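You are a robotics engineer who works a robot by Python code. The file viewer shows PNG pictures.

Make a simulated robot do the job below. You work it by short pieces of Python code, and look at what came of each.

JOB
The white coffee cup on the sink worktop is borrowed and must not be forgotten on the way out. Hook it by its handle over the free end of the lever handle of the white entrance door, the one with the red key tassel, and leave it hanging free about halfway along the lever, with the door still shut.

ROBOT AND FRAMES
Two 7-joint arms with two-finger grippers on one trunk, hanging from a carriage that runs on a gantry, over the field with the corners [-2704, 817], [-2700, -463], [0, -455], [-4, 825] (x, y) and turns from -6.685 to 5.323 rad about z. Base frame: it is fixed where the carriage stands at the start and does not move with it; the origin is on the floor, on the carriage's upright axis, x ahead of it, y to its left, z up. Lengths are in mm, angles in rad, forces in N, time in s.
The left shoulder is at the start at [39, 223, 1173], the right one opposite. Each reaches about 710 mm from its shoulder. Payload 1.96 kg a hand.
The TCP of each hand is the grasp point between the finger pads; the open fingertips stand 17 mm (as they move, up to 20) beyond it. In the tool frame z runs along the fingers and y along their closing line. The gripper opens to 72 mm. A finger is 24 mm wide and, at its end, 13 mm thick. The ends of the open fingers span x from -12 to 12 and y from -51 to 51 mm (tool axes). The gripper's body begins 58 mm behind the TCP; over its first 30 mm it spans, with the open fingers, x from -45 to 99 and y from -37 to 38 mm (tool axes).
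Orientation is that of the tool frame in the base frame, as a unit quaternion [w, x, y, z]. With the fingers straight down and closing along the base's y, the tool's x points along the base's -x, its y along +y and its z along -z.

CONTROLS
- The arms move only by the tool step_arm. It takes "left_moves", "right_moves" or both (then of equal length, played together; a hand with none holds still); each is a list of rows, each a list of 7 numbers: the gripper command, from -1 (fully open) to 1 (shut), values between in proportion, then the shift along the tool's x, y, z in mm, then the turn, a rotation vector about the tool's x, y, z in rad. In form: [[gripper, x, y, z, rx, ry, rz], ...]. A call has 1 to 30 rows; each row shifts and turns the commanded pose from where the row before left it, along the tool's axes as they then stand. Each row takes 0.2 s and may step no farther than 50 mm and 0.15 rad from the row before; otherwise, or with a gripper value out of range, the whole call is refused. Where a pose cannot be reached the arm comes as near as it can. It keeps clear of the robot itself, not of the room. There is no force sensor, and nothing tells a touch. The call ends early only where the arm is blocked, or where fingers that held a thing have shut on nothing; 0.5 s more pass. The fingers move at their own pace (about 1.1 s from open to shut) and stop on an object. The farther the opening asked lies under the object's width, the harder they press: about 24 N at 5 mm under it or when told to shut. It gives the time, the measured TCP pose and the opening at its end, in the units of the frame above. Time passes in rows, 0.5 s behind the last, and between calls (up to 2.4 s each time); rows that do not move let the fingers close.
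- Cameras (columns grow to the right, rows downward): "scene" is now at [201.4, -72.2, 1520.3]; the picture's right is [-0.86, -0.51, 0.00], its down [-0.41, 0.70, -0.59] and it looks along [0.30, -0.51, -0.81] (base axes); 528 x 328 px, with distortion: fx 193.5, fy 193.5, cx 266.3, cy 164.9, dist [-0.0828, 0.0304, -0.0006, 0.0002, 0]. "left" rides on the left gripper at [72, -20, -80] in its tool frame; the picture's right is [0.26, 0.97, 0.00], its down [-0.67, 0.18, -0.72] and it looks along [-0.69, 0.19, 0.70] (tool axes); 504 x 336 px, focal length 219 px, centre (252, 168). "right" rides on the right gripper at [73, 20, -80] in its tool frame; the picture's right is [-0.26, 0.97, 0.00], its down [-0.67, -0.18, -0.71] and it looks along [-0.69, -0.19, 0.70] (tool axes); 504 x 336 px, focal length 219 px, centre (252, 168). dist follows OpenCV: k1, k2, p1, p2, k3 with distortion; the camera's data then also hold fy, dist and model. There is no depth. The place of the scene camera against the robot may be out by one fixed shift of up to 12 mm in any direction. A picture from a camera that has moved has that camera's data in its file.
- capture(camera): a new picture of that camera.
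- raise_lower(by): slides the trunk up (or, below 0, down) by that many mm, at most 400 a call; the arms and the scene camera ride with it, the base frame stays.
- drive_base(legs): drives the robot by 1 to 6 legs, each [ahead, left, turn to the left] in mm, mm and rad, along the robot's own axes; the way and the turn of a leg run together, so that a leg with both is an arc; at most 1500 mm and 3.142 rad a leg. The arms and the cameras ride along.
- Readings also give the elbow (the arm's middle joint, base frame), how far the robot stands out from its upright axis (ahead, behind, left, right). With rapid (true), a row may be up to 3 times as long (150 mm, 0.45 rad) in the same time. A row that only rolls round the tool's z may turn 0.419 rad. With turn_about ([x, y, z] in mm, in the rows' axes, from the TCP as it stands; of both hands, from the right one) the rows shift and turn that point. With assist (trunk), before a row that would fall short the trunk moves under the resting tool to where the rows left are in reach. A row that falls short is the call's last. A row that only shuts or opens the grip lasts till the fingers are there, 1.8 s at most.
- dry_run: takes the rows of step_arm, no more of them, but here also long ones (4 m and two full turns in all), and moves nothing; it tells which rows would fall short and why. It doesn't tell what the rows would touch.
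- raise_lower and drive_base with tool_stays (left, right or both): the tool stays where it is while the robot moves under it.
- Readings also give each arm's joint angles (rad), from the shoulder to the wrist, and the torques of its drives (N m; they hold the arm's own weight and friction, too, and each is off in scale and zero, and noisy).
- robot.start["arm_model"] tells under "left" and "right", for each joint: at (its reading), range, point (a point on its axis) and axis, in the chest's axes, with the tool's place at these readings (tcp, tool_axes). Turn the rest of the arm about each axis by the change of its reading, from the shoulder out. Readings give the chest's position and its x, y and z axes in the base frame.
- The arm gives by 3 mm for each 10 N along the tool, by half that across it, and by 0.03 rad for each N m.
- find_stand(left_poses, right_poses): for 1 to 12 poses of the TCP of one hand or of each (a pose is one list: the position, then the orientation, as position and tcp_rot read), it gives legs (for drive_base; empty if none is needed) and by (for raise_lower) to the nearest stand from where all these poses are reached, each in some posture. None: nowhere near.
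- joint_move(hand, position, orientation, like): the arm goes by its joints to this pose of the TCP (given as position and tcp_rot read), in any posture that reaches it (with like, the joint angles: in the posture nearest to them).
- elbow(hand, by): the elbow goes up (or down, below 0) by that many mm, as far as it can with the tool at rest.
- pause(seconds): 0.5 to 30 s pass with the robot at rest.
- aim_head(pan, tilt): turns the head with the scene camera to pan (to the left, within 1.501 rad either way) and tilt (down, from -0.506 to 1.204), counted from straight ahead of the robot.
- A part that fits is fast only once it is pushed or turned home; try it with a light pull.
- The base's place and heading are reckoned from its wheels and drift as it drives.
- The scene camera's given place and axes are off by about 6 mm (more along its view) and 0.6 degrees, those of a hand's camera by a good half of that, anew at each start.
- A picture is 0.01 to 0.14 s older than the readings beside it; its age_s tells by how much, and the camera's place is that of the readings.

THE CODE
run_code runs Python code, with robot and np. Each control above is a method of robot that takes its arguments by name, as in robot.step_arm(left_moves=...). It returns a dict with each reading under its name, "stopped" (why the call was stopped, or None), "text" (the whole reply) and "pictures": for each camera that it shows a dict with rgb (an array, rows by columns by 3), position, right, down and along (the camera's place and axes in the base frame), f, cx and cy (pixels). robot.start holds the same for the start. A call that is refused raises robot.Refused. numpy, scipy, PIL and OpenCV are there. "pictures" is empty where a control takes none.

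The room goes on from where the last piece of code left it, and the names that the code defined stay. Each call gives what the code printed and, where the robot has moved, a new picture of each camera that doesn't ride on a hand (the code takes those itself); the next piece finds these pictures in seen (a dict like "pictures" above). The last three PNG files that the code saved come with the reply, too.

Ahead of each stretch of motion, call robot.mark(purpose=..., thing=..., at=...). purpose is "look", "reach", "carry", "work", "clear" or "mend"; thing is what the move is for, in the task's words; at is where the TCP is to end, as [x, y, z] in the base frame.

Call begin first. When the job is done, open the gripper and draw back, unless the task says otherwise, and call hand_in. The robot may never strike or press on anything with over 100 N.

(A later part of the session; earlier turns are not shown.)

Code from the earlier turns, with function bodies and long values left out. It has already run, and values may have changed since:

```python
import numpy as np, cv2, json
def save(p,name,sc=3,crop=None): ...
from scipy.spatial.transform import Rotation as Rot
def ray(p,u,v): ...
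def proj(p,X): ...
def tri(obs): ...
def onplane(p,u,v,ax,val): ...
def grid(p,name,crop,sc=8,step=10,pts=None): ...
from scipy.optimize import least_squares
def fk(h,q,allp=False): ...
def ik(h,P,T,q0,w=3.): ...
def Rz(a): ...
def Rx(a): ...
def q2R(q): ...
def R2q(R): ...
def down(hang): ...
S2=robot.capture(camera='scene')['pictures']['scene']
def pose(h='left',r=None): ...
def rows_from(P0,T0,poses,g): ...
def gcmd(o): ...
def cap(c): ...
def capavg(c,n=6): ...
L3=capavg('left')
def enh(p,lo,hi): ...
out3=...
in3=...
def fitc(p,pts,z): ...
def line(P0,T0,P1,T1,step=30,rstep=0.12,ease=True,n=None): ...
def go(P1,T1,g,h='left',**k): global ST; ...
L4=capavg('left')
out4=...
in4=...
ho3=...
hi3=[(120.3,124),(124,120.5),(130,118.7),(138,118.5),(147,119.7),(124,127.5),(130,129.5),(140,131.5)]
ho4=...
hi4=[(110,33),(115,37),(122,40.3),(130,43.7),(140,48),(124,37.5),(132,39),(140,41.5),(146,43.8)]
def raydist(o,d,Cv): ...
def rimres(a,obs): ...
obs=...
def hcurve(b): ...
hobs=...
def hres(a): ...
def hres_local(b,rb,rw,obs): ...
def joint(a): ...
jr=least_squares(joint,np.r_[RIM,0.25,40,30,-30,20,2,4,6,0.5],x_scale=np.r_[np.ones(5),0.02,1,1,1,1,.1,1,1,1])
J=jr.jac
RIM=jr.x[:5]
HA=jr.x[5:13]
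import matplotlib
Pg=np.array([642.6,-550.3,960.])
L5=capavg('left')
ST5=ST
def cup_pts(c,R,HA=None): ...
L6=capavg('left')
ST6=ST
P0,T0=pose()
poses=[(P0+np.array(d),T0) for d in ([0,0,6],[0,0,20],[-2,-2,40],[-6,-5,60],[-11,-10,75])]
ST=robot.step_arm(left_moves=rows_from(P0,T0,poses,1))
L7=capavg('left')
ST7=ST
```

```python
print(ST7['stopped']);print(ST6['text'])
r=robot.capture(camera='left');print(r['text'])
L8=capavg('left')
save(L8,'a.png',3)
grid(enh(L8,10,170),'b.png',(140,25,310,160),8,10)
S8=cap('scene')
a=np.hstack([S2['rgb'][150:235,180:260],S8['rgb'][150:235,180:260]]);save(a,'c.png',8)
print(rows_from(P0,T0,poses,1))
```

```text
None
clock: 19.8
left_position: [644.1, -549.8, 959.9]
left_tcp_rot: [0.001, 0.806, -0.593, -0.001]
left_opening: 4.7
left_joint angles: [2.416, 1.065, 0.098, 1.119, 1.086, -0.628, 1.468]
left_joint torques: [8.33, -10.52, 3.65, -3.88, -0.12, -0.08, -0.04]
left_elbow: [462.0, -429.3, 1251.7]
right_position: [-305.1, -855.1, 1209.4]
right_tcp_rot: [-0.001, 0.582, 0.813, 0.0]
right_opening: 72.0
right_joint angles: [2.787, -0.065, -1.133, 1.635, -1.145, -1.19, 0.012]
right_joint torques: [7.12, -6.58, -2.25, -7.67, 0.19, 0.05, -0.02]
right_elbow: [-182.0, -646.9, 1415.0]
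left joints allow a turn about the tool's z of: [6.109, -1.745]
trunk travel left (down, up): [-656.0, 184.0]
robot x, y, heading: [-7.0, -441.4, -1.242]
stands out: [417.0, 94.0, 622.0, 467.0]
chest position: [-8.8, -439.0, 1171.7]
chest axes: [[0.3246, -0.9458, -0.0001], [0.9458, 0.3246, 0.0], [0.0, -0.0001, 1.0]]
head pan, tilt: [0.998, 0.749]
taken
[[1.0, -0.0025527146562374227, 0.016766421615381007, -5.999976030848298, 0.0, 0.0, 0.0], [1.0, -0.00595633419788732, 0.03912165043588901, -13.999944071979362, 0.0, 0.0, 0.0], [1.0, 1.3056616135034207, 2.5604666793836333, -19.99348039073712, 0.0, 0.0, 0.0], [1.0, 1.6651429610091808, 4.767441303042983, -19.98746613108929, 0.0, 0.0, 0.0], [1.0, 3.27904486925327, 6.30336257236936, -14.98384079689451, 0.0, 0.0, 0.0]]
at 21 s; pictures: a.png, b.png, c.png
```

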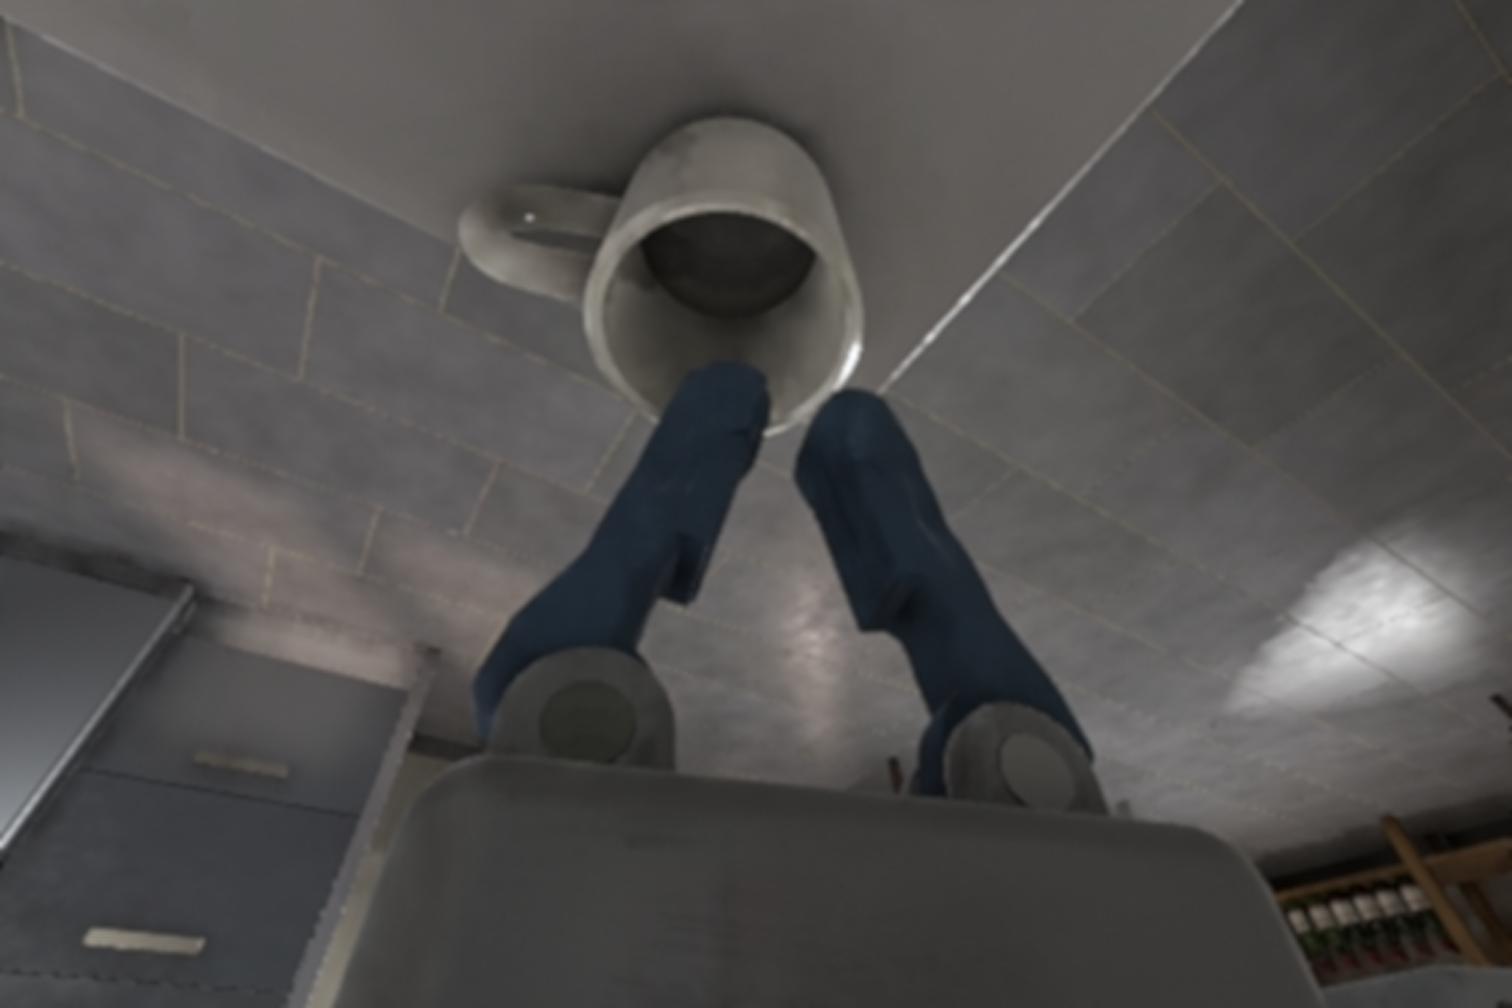

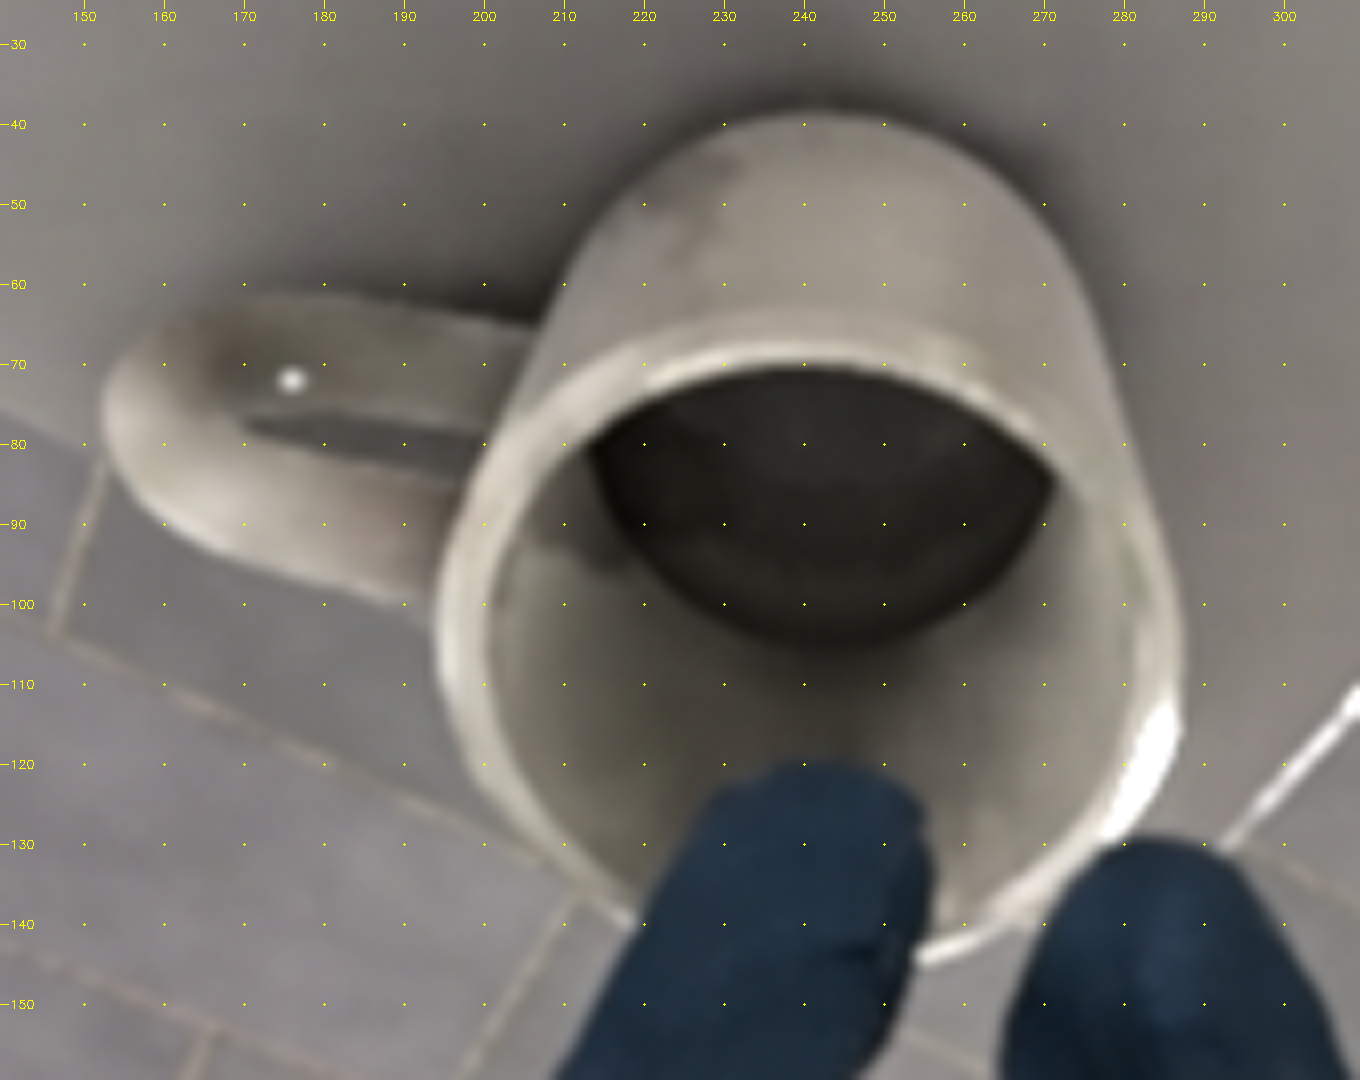

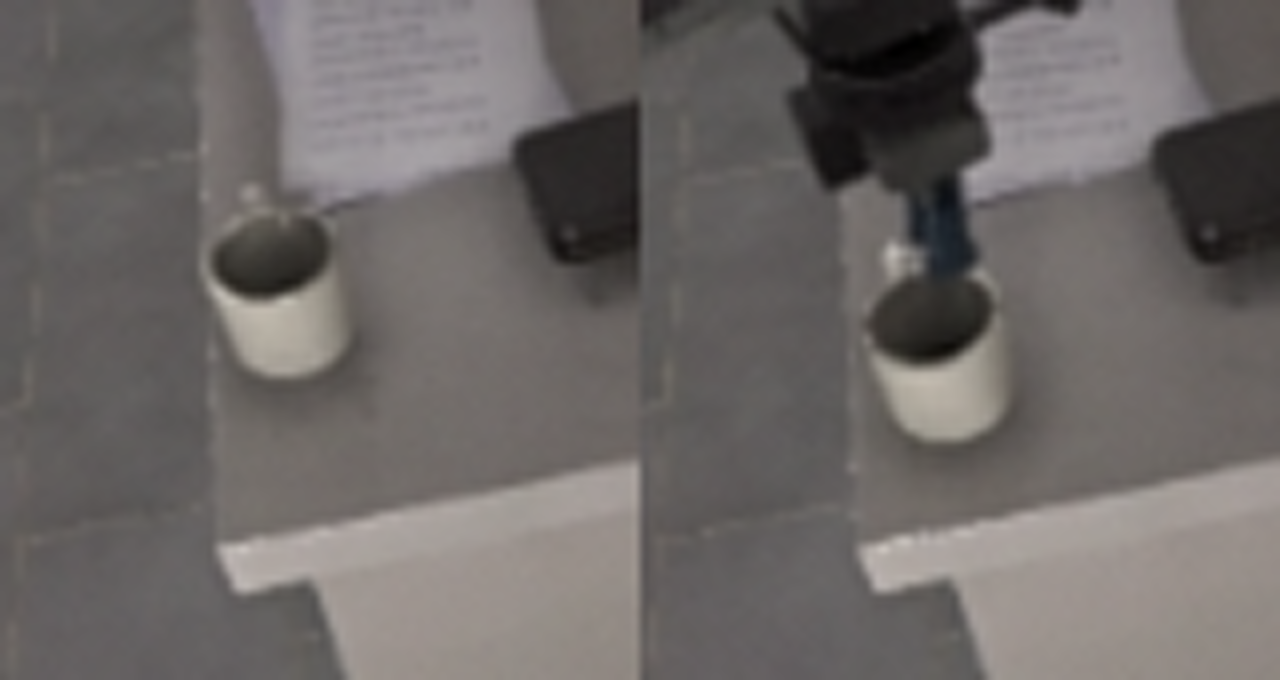

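```python
robot.mark(purpose="mend",thing="white coffee cup",at=ST['left_position'])
ST=robot.pause(seconds=0.5);print(ST['clock'],ST['left_opening'],ST['left_position'])
L9=capavg('left')
grid(enh(L9,10,170),'a.png',(140,25,310,160),8,10)
grid(enh(L9,10,90),'b.png',(150,100,380,280),6,10)
grid(enh(L6,10,170),'c.png',(150,100,380,280),6,10)
```

```text
21.9 0.1 [631.8, -560.8, 1036.3]
at 22 s; pictures: scene, a.png, b.png, c.png
```

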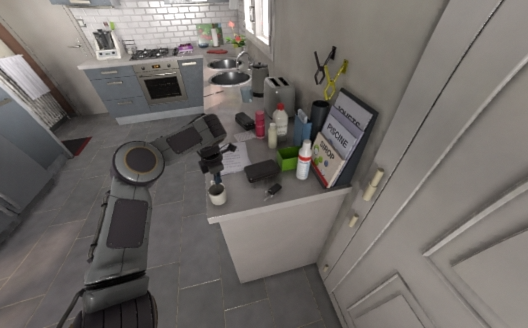

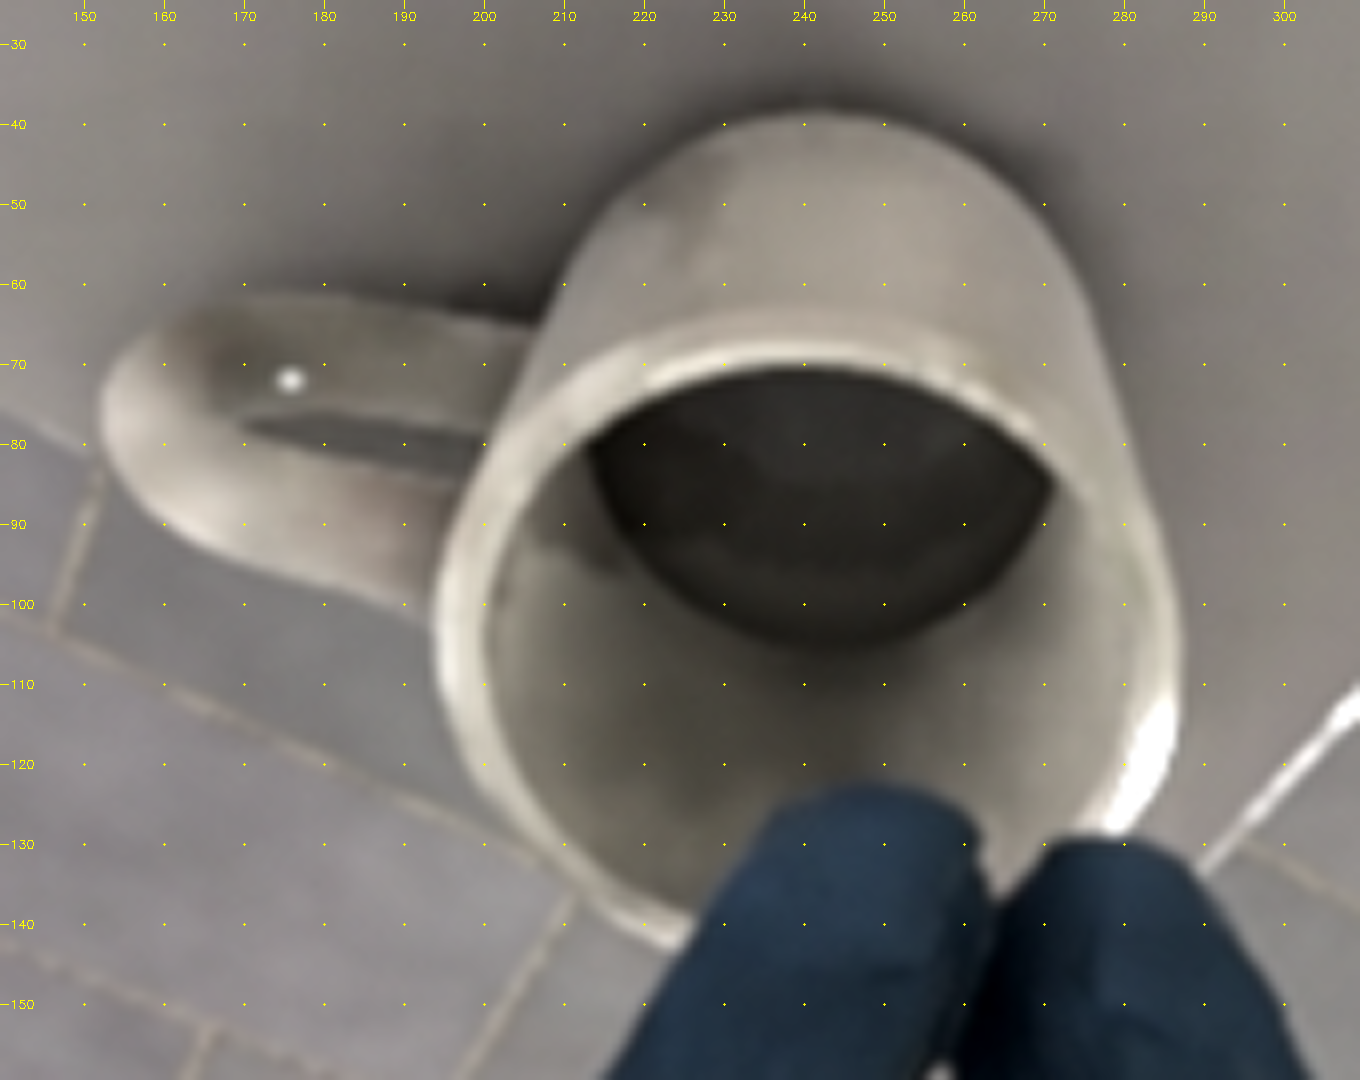

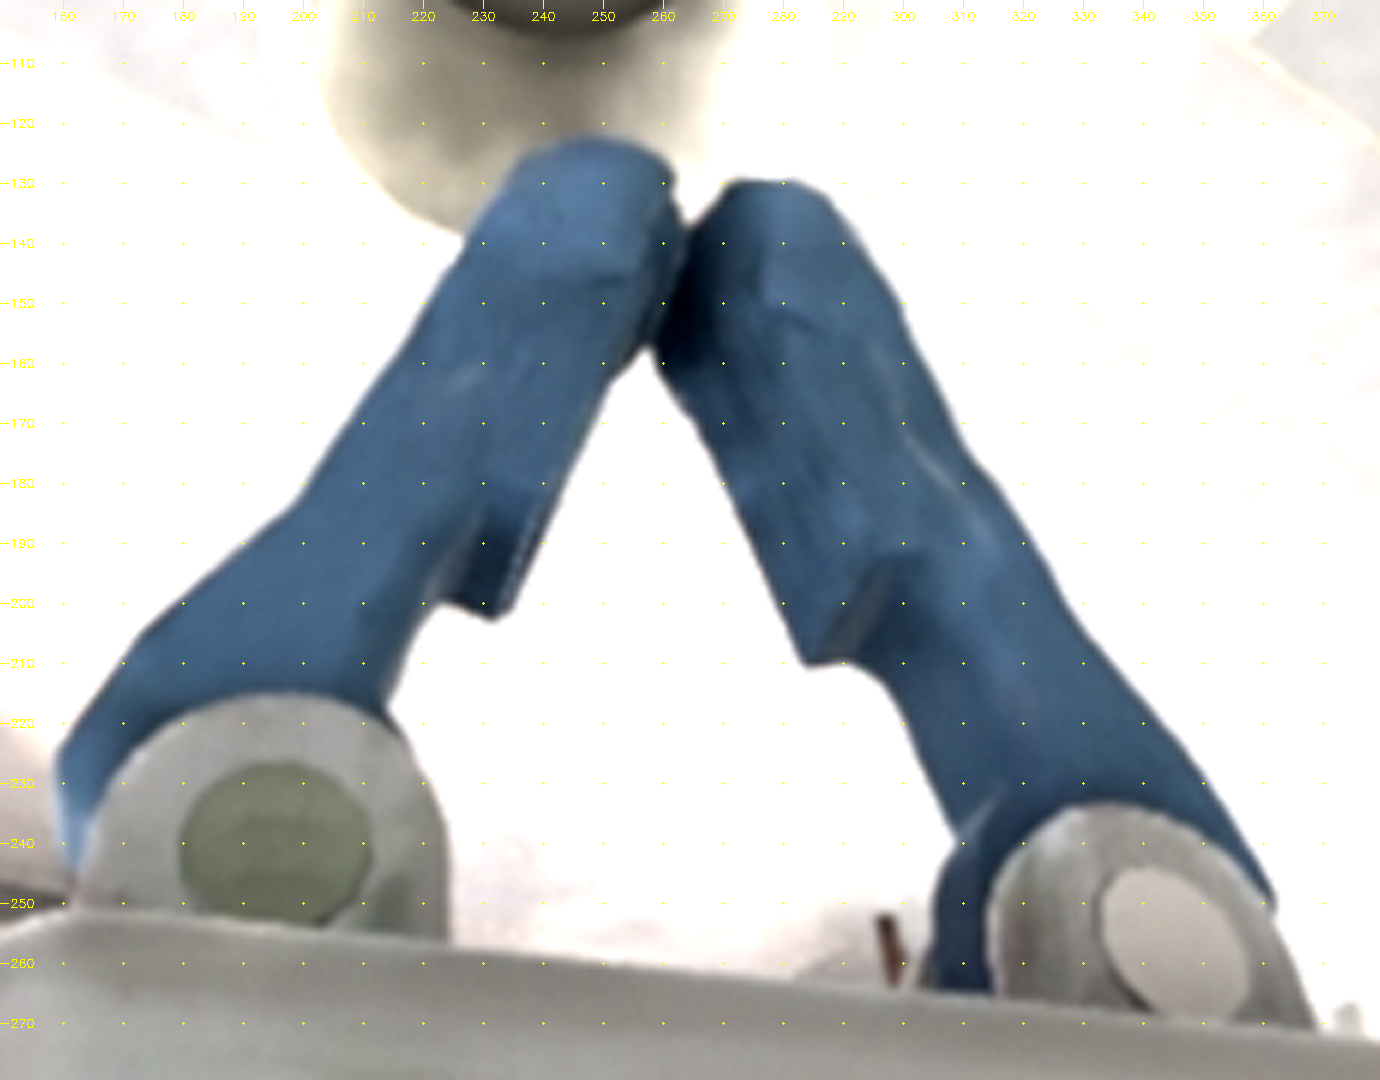

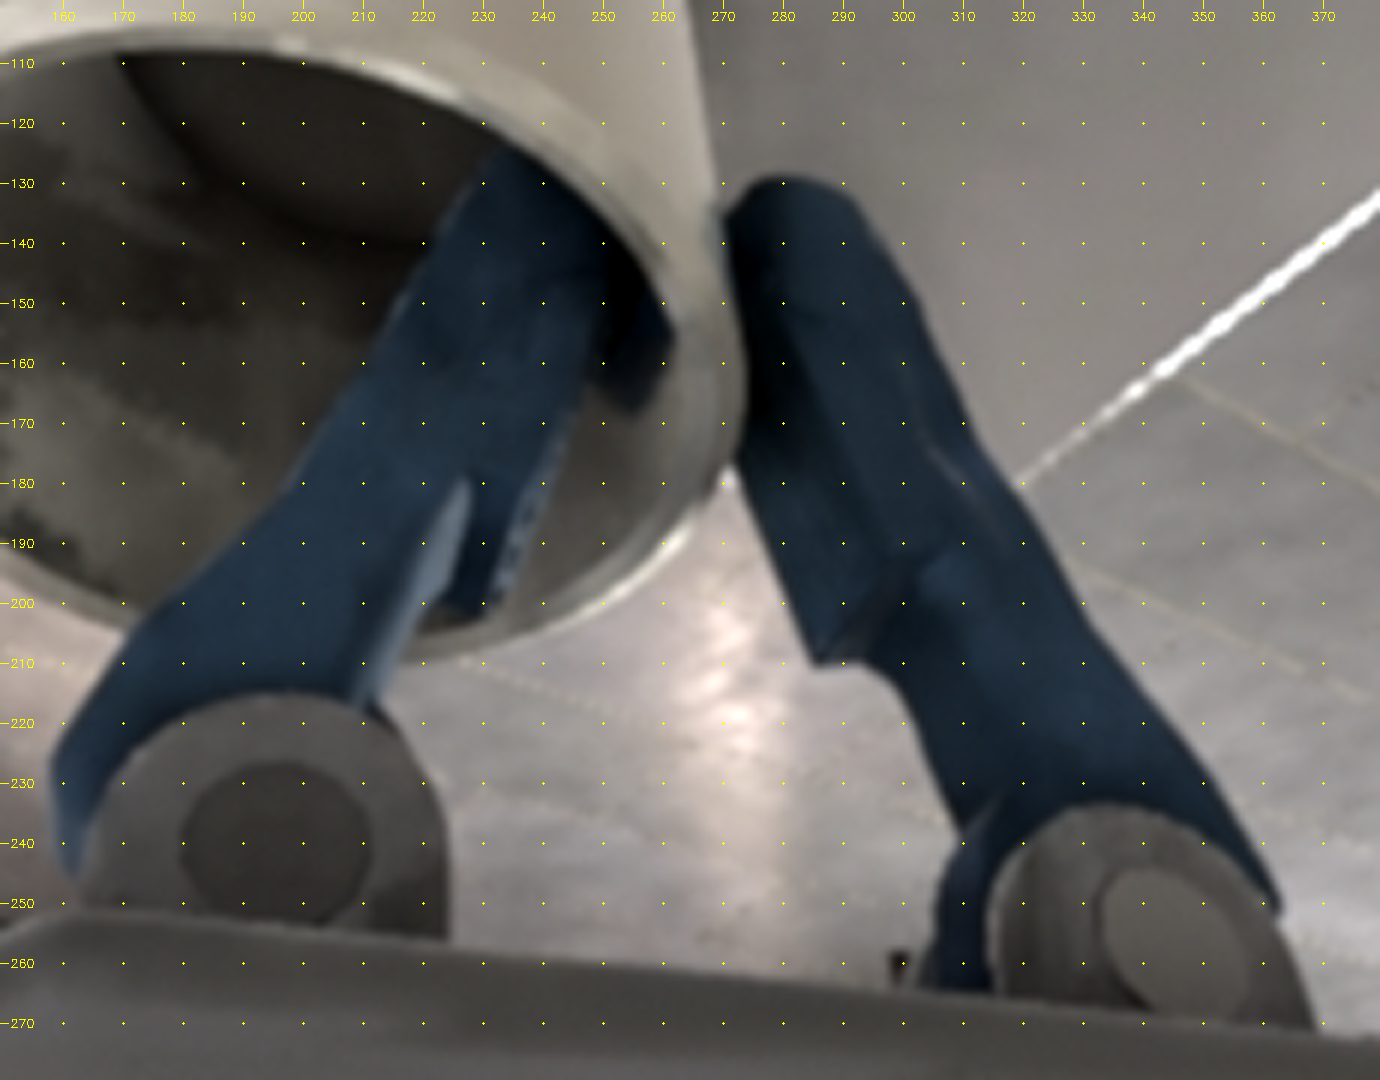

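```python
def toolcam(p,r):
    P,T=pose('left',r);q=dict(p);q['position']=T.T@(np.array(p['position'])-P)
    for k in('right','down','along'):q[k]=T.T@np.array(p[k])
    return q
LT=toolcam(L9,ST);print(LT['position'],LT['right'],LT['down'],LT['along'])
for uv in [(284,210),(274,187),(262,164),(259,158),(234.5,201),(244,178),(251,163),(257,157)]:
    print(uv,onplane(LT,*uv,0,-11))
for uv in [(297,193),(285,171),(274,150),(264,138),(228,184)]:
    print(uv,onplane(LT,*uv,0,11))
def mirror_tri(a,b):
    o1,d1=ray(LT,*a);o2,d2=ray(LT,*b);M=np.array([1,-1,1]);o2=o2*M;d2=d2*M
    t=np.linalg.lstsq(np.stack([d1,-d2],1),o2-o1,rcond=None)[0];return o1+t[0]*d1,o2+t[1]*d2
print(mirror_tri((284,210),(234.5,201)),mirror_tri((345,255.5),(195,241)))
out9=[(193.7,103),(195.5,92),(200,82),(208,73.3),(218,67),(196,115),(202,126),(210,134.5),(222,142.5),(280,128.5),(285.5,119),(287.5,107),(286,95)]
in9=[(200.3,104),(202.3,93),(207.5,84),(215,77),(226,71.5),(240,69.7),(253,72),(264,77.5),(272,85),(279,97),(281.3,108),(279.7,119),(202.5,116),(208,126),(217,134.5)]
ho9=[(152.2,76),(154,70),(160,64.7),(170,61.3),(182,61.3),(194,63),(204,65),(154.3,84),(160,90),(168,94.5),(178,97.7),(188,100.3)]
hi9=[(174,76.3),(182,76),(192,77.5),(198,78.7),(174,80),(182,82),(192,84)]
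def cupres(c,R,p,o_,i_,ho_,hi_,rim=None,ha=None):
    rim=RIM[3:5] if rim is None else rim;ha=HA[1:] if ha is None else ha
    L=lambda pts,sg:[((R.T@(o-c),R.T@d),sg) for o,d in (ray(p,*x) for x in pts)]
    return np.r_[rimres(np.r_[0,0,0,rim],L(o_,1)+L(i_,-1)),hres_local(ha[:5],ha[5],ha[6],L(ho_,1)+L(hi_,-1))]
f=least_squares(lambda a:cupres(a[:3],Rz(a[3]),L9,out9,in9,ho9,hi9),[645,-545,972,0.3],x_scale=[1,1,1,.02]);print(f.x,f.fun.std())
f=least_squares(lambda a:cupres(np.r_[a[:2],972.5],Rz(a[2]),L9,out9,in9,ho9,hi9),[645,-545,0.3],x_scale=[1,1,.02]);print(f.x,f.fun.std())
grid(enh(L6,10,170),'a.png',(30,35,290,220),6,10)
grid(enh(L5,10,170),'b.png',(5,30,265,215),6,10)
```

```text
[ 74.677 -19.047 -77.542] [0.262 0.965 0.001] [-0.673  0.184 -0.717] [-0.692  0.187  0.697]
(284, 210) [-11.     20.725 -16.283]
(274, 187) [-11.     16.451  -2.41 ]
(262, 164) [-11.     10.182  13.58 ]
(259, 158) [-11.      8.451  18.228]
(234.5, 201) [-11.     -4.57  -15.589]
(244, 178) [-11.     -0.305   0.17 ]
(251, 163) [-11.      3.512  12.629]
(257, 157) [-11.      7.212  18.756]
(297, 193) [ 11.    17.15 -22.73]
(285, 171) [ 11.     13.196 -11.394]
(274, 150) [11.     9.013  1.339]
(264, 138) [11.     4.318  8.961]
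(228, 184) [ 11.    -11.215 -24.237]
(array([ 14.459,   8.907, -34.486]), array([ 14.69 ,   8.911, -34.165])) (array([ 26.242,  19.177, -54.109]), array([ 25.89 ,  19.195, -54.866]))
[ 632.599 -549.043  970.542    0.33 ] 0.3395017844822036
[ 632.794 -549.924    0.33 ] 0.3881887339673512
at 22 s; pictures: a.png, b.png
```

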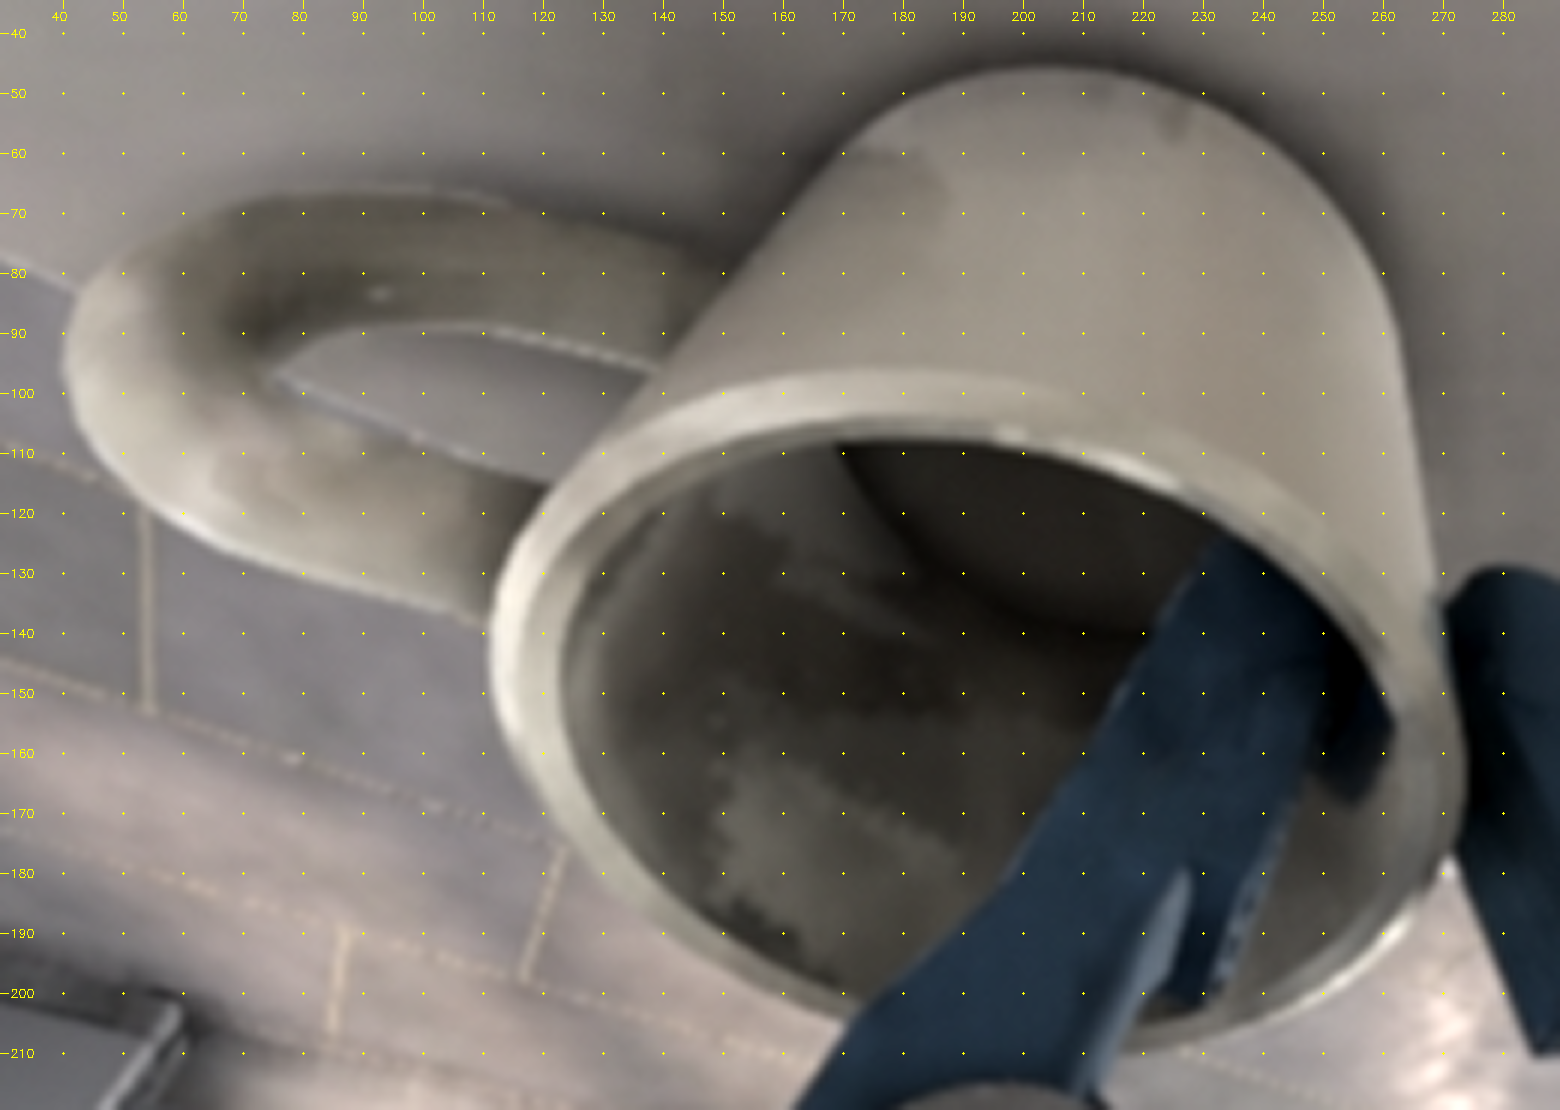

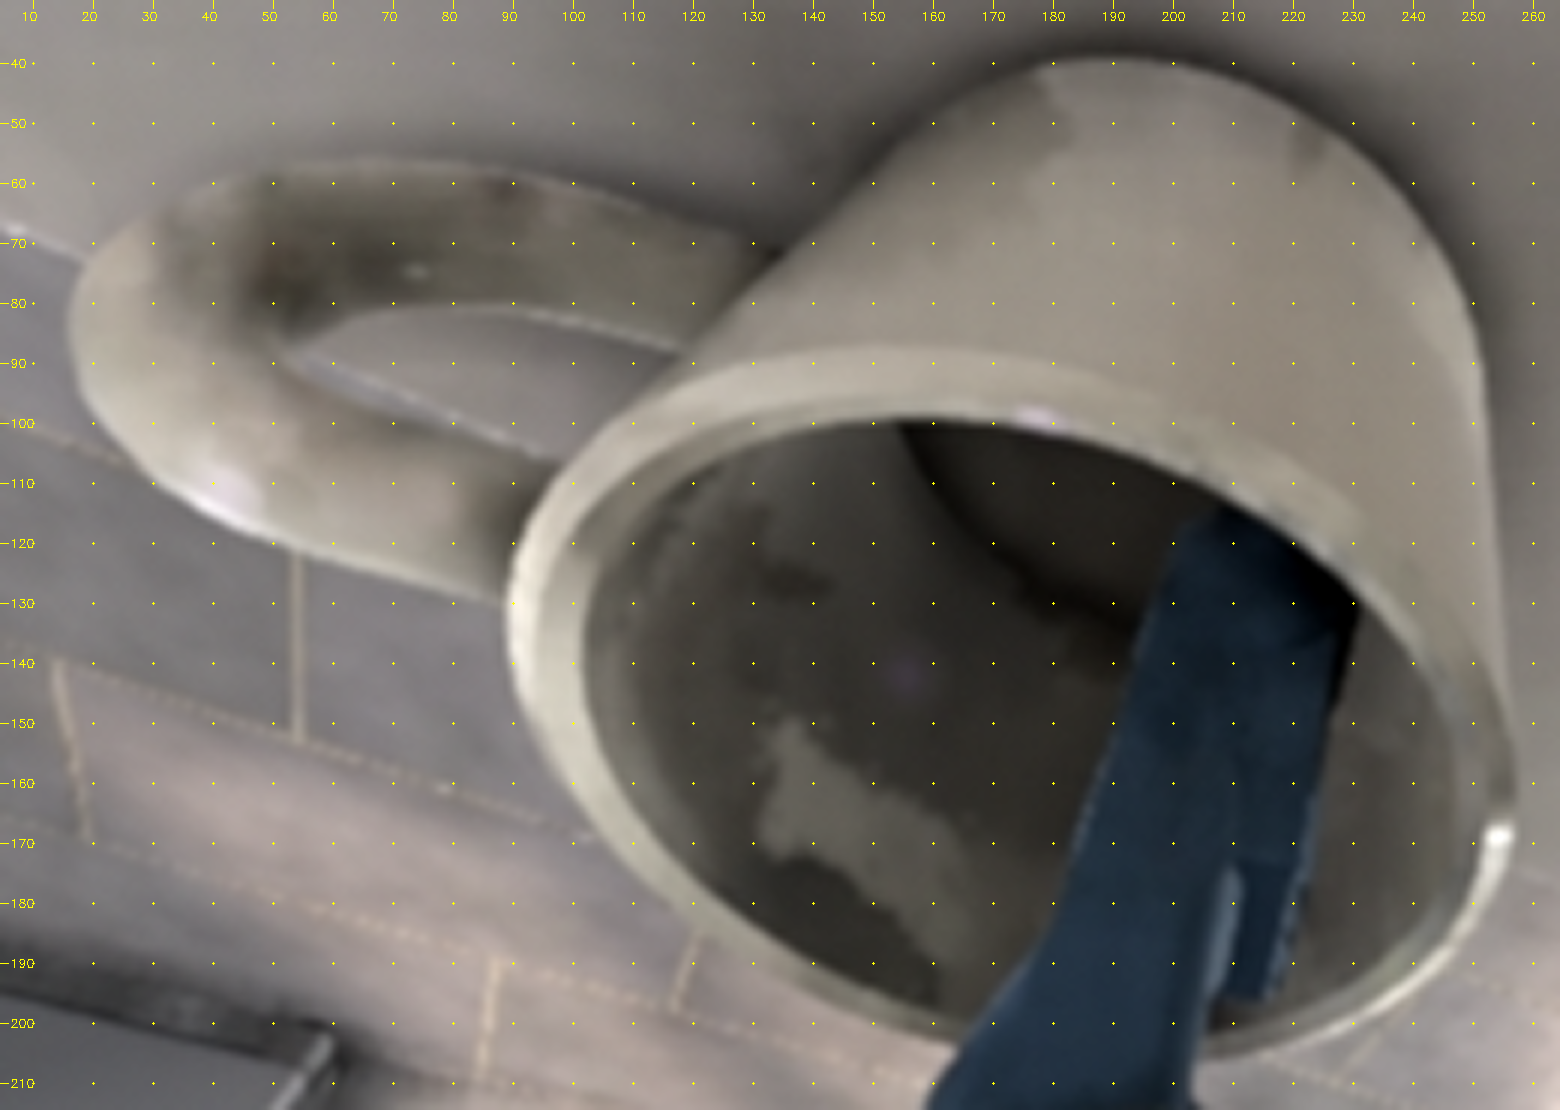

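```python
out5=[(88.5,133),(90,121),(95,111),(103,102),(115,94),(130,89),(150,87),(90.5,147),(97,161),(106,174),(120,186),(135,195.3),(150,201.5),(160,204),(215,205.5),(230,201),(243,193),(253,180),(257.3,164)]
in5=[(101.8,135),(104,123),(111,113),(122,105.5),(138,100.7),(155,99.3),(175,101),(192,105.3),(210,113.5),(228,127),(240,141),(246.5,157),(103.7,149),(110,164),(120,178)]
ho5=[(15.7,84),(18,74.5),(25,67.5),(37,61),(50,57.5),(70,56),(90,58),(108,63),(124,68.3),(18.5,96),(26,106),(38,115),(50,120.3),(65,124.3),(80,128)]
hi5=[(57,84.5),(66,81.5),(80,80),(95,81.5),(110,85.7),(55,92.3),(66,98),(80,102.7),(93,106)]
out6=[(110.7,144),(112,132),(117,121),(126,111.5),(140,102.5),(158,97.2),(178,96),(113,158),(120,172),(131,185),(146,196.3),(163,204),(225,208.3),(242,204),(257,195),(268,182.5),(273.5,166)]
in6=[(122.8,145),(125,133),(132,122.5),(144,114),(160,109),(180,107.5),(200,109.5),(218,115.5),(236,125.5),(250,138.5),(261,154),(125,160),(132,174)]
ho6=[(40.3,95),(42.5,84.5),(49,77),(60,70.5),(74,66.7),(95,65.3),(112,67.3),(130,72),(143,75.5),(43,107),(50,116),(62,124),(75,129.5),(90,133.5),(105,137.3)]
hi6=[(80,92.7),(89,89),(102,87.7),(116,89.7),(132,94.3),(80,100.3),(92,105.7),(105,111),(117,114.3)]
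VW=[(L3,out3,in3,ho3,hi3),(L4,out4,in4,ho4,hi4[2:]),(L5,out5,in5,ho5,hi5),(L6,out6,in6,ho6,hi6),(L9,out9,in9,ho9,hi9)]
def rayfast(p,pts):
    a=np.array(pts,float);D=np.outer((a[:,0]-p['cx'])/p['f'],p['right'])+np.outer((a[:,1]-p['cy'])/p['f'],p['down'])+p['along']
    return D/np.linalg.norm(D,axis=1)[:,None]
def cupres(c,R,p,o_,i_,ho_,hi_,rim=None,ha=None):
    rim=RIM[3:5] if rim is None else rim;ha=HA[1:] if ha is None else ha
    o=R.T@(np.array(p['position'])-c)
    L=lambda pts,sg:[((o,R.T@d),sg) for d in rayfast(p,pts)] if len(pts) else []
    return np.r_[rimres(np.r_[0,0,0,rim],L(o_,1)+L(i_,-1)),hres_local(ha[:5],ha[5],ha[6],L(ho_,1)+L(hi_,-1))]
def adj(p,w,dp=np.zeros(3)):
    q=dict(p);A=np.stack([p['right'],p['down'],p['along']],1)@Rot.from_rotvec(w).as_matrix()
    q['right'],q['down'],q['along']=A.T;q['position']=p['position']+dp;return q
def ba(a):
    z=a[0];rim=a[1:3];ha=a[3:10];cp=a[10:19].reshape(3,3);w=a[19:22];dp=a[22:31].reshape(3,3);res=[]
    for i,(p,*pts) in enumerate(VW):
        k=max(0,i-2);q=adj(p,w,dp[i] if i<3 else (dp[2] if i==3 else np.zeros(3)))
        res.append(cupres(np.r_[cp[k,:2],z],Rz(cp[k,2]),q,*pts,rim=rim,ha=ha)/0.3)
    return np.concatenate(res+[w/0.006,dp.ravel()/0.6,[(ha[4]-2)/0.3]])
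a0=np.r_[972,RIM[3:5],HA[1:],673,-541,.16,668,-542,.2,632.8,-550,.33,np.zeros(12)]
b=least_squares(ba,a0,x_scale=np.r_[np.ones(7),.1,1,1,[1,1,.02]*3,[.005]*3,np.ones(9)],max_nfev=25)
print(b.x[:10],b.x[10:19].reshape(3,3),b.x[19:22],b.x[22:].reshape(3,3),b.fun.std())
for k,st in((0,ST5),(1,ST6)):
    P,T=pose('left',st);print(T.T@(np.r_[b.x[10+3*k:12+3*k],b.x[0]]-b.x[28:31]-P))
```

```text
[973.972  31.167   1.915  45.169  18.24  -28.933  18.081   2.167   5.309
   5.508] [[ 674.467 -543.342    0.169]
 [ 667.12  -544.723    0.195]
 [ 633.218 -551.211    0.338]] [ 0.     0.003 -0.   ] [[-0.069  0.778 -0.512]
 [ 1.238 -0.45  -0.7  ]
 [-1.176 -0.32   0.738]] 1.1221907969745772
[  2.815 -32.124 -13.325]
[  2.043 -24.668 -13.404]
at 22 s; pictures: none, as the robot has not moved
```

```python
RIM=np.r_[633.2,-551.2,b.x[:3]];HA=np.r_[0.338,b.x[3:10]]
OFF=np.array([2.,6.3,0.])   # camera-measured minus true, tool axes
def corr(p,r):
    q=dict(p);q['position']=p['position']-pose('left',r)[1]@OFF;return q
P0,T0=pose()
cc=RIM[:3]-T0@OFF
hang=0.66
Tg=down(hang)@Rx(0.26)
print(Tg[:,2])
pin=cc-RIM[3]*np.array([np.cos(hang),np.sin(hang),0])-[0,0,36]
Pg=pin-Tg@[0,0,15];print(cc,Pg)
poses=line(P0,T0,Pg+[0,0,62],Tg,n=5,ease=False)+[(Pg+[0,0,h],Tg) for h in (46,28,13,4,0)]
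rows=rows_from(P0,T0,poses,gcmd(34))
d=robot.dry_run(left_moves=rows)['text'];print(d)
assert Tg[0,2]>0 and 'every row' in d
robot.mark(purpose="mend",thing="white coffee cup",at=list(Pg))
ST=robot.step_arm(left_moves=rows);print(ST['stopped'],ST['left_position'],ST['left_opening'],ST['left_joint angles'],ST['left_joint torques'])
L10=corr(capavg('left'),ST);ST10=ST
grid(enh(L10,10,170),'a.png',(0,0,380,280),4,20,pts=proj(L10,cup_pts(cc,Rz(HA[0]))))
```

```text
[ 0.203  0.158 -0.966]
[ 638.619 -547.416  973.96 ] [ 610.951 -568.889  952.456]
every row is in reach
None [612.0, -568.5, 951.5] 33.9 [2.45, 0.958, 0.086, 1.457, 1.079, -0.319, 2.147] [8.58, -8.41, 3.74, -3.31, 0.21, 0.25, 0.02]
at 24 s; pictures: scene, a.png
```

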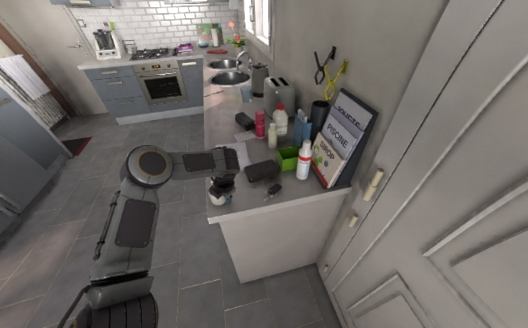

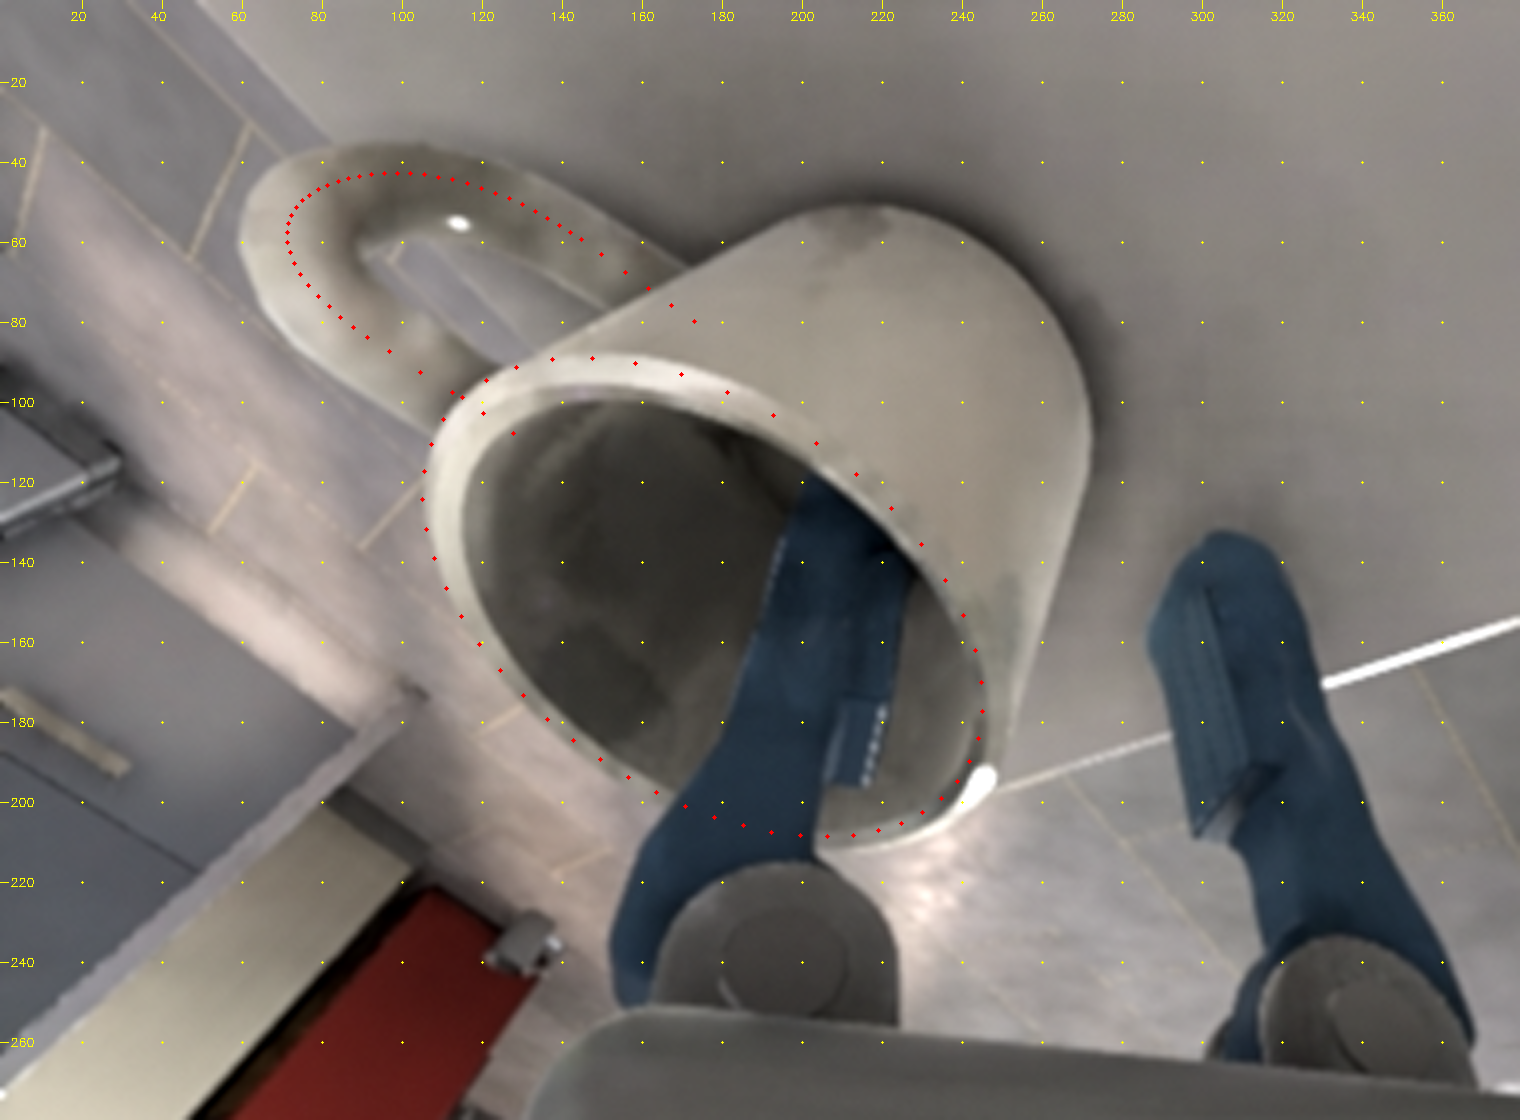

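```python
ST=robot.step_arm(left_moves=[[1,0,0,0,0,0,0]]);print(ST['clock'],ST['stopped'],ST['left_opening'],ST['left_position'])
for i in range(4):
    ST=robot.pause(seconds=0.5);print(ST['clock'],ST['left_opening'],ST['left_joint torques'])
L11=corr(capavg('left'),ST);ST11=ST
grid(enh(L11,10,170),'a.png',(0,0,380,280),4,20,pts=proj(L11,cup_pts(cc,Rz(HA[0]))))
```

```text
25.3 None 5.6 [612.0, -568.5, 951.1]
25.8 5.6 [8.98, -9.16, 3.58, -3.64, 0.42, 0.26, 0.01]
26.3 5.6 [9.1, -9.27, 3.64, -3.68, 0.4, 0.27, 0.0]
26.8 5.6 [9.03, -9.02, 3.58, -3.67, 0.41, 0.26, -0.01]
27.4 5.6 [9.1, -9.11, 3.62, -3.65, 0.38, 0.28, 0.0]
at 27 s; pictures: scene, a.png
```

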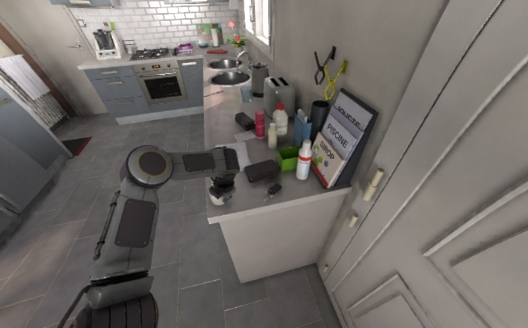

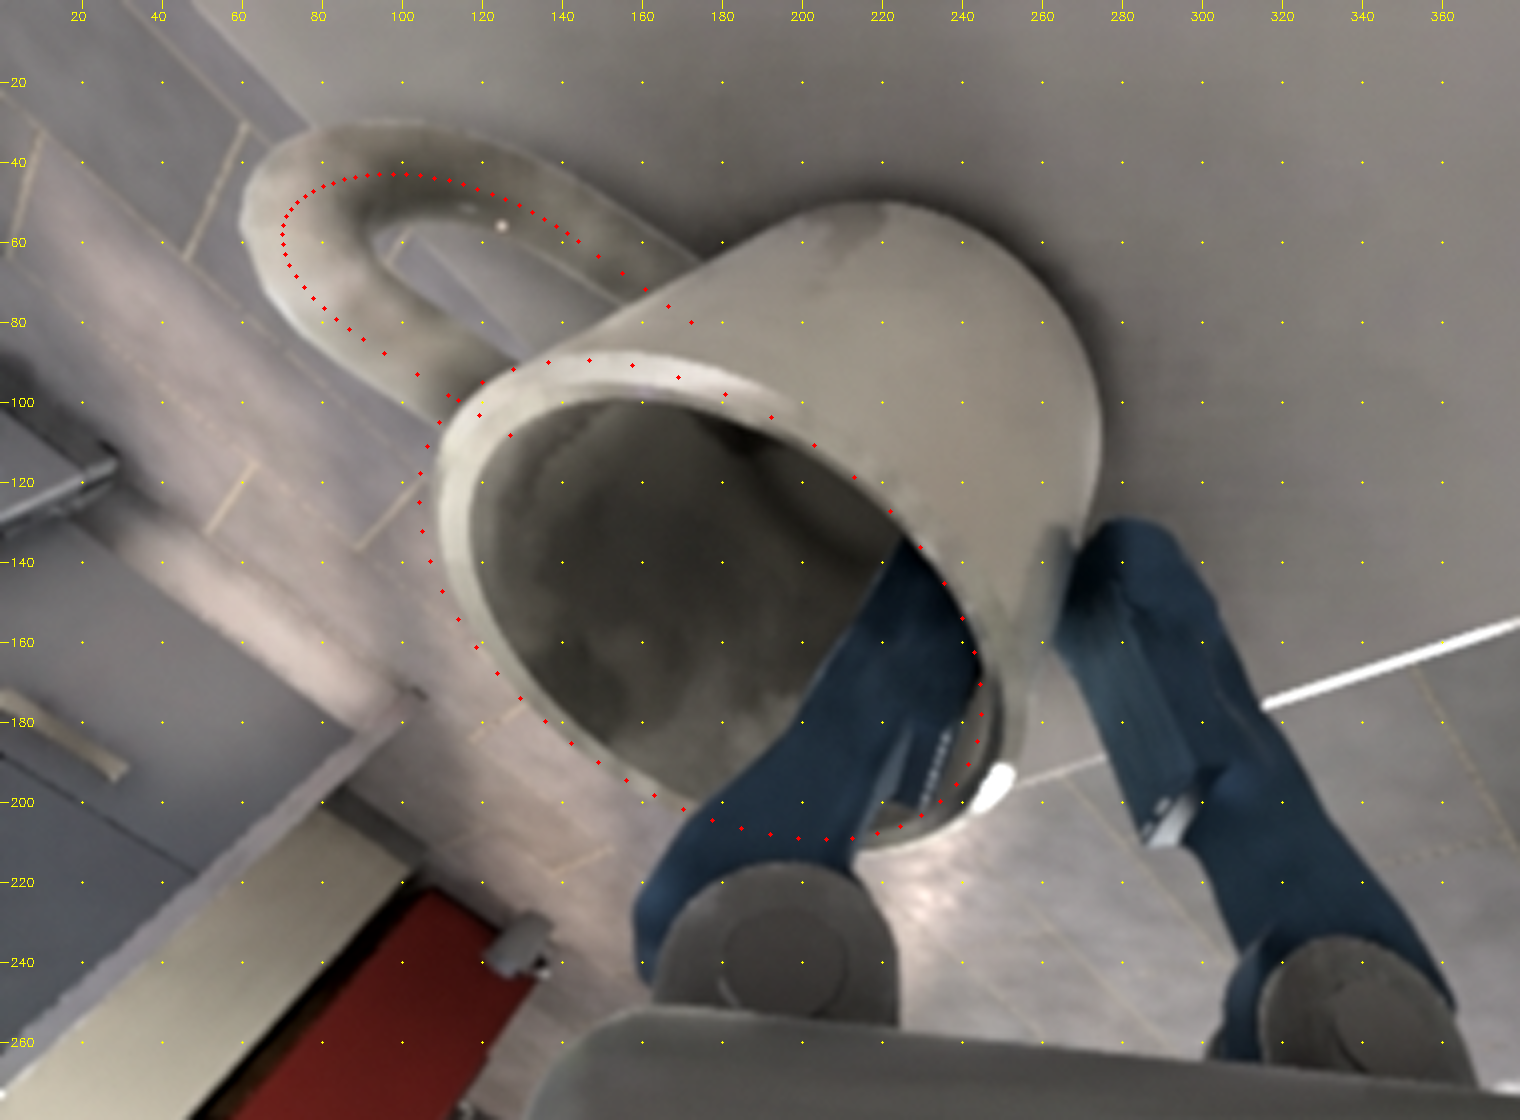

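```python
P0,T0=pose()
robot.mark(purpose="carry",thing="white coffee cup",at=list(P0+[0,0,20]))
poses=[(P0+np.array([0,0,h]),T0) for h in (2,7,14,20)]
ST=robot.step_arm(left_moves=rows_from(P0,T0,poses,1));print(ST['clock'],ST['stopped'],ST['left_opening'],ST['left_position'],ST['left_joint torques'])
A=cap('left')
ST=robot.pause(seconds=1);print(ST['clock'],ST['left_opening'],ST['left_joint torques'])
L12=corr(capavg('left'),ST);ST12=ST
grid(enh(A,10,170),'b.png',(0,0,380,280),3,20)
grid(enh(L12,10,170),'a.png',(0,0,380,280),4,20)
```

```text
28.7 None 5.6 [611.6, -568.8, 971.6] [8.82, -10.19, 3.9, -4.0, 0.3, 0.23, -0.05]
29.7 5.6 [9.3, -9.55, 3.85, -3.81, 0.36, 0.29, 0.0]
at 30 s; pictures: scene, b.png, a.png
```

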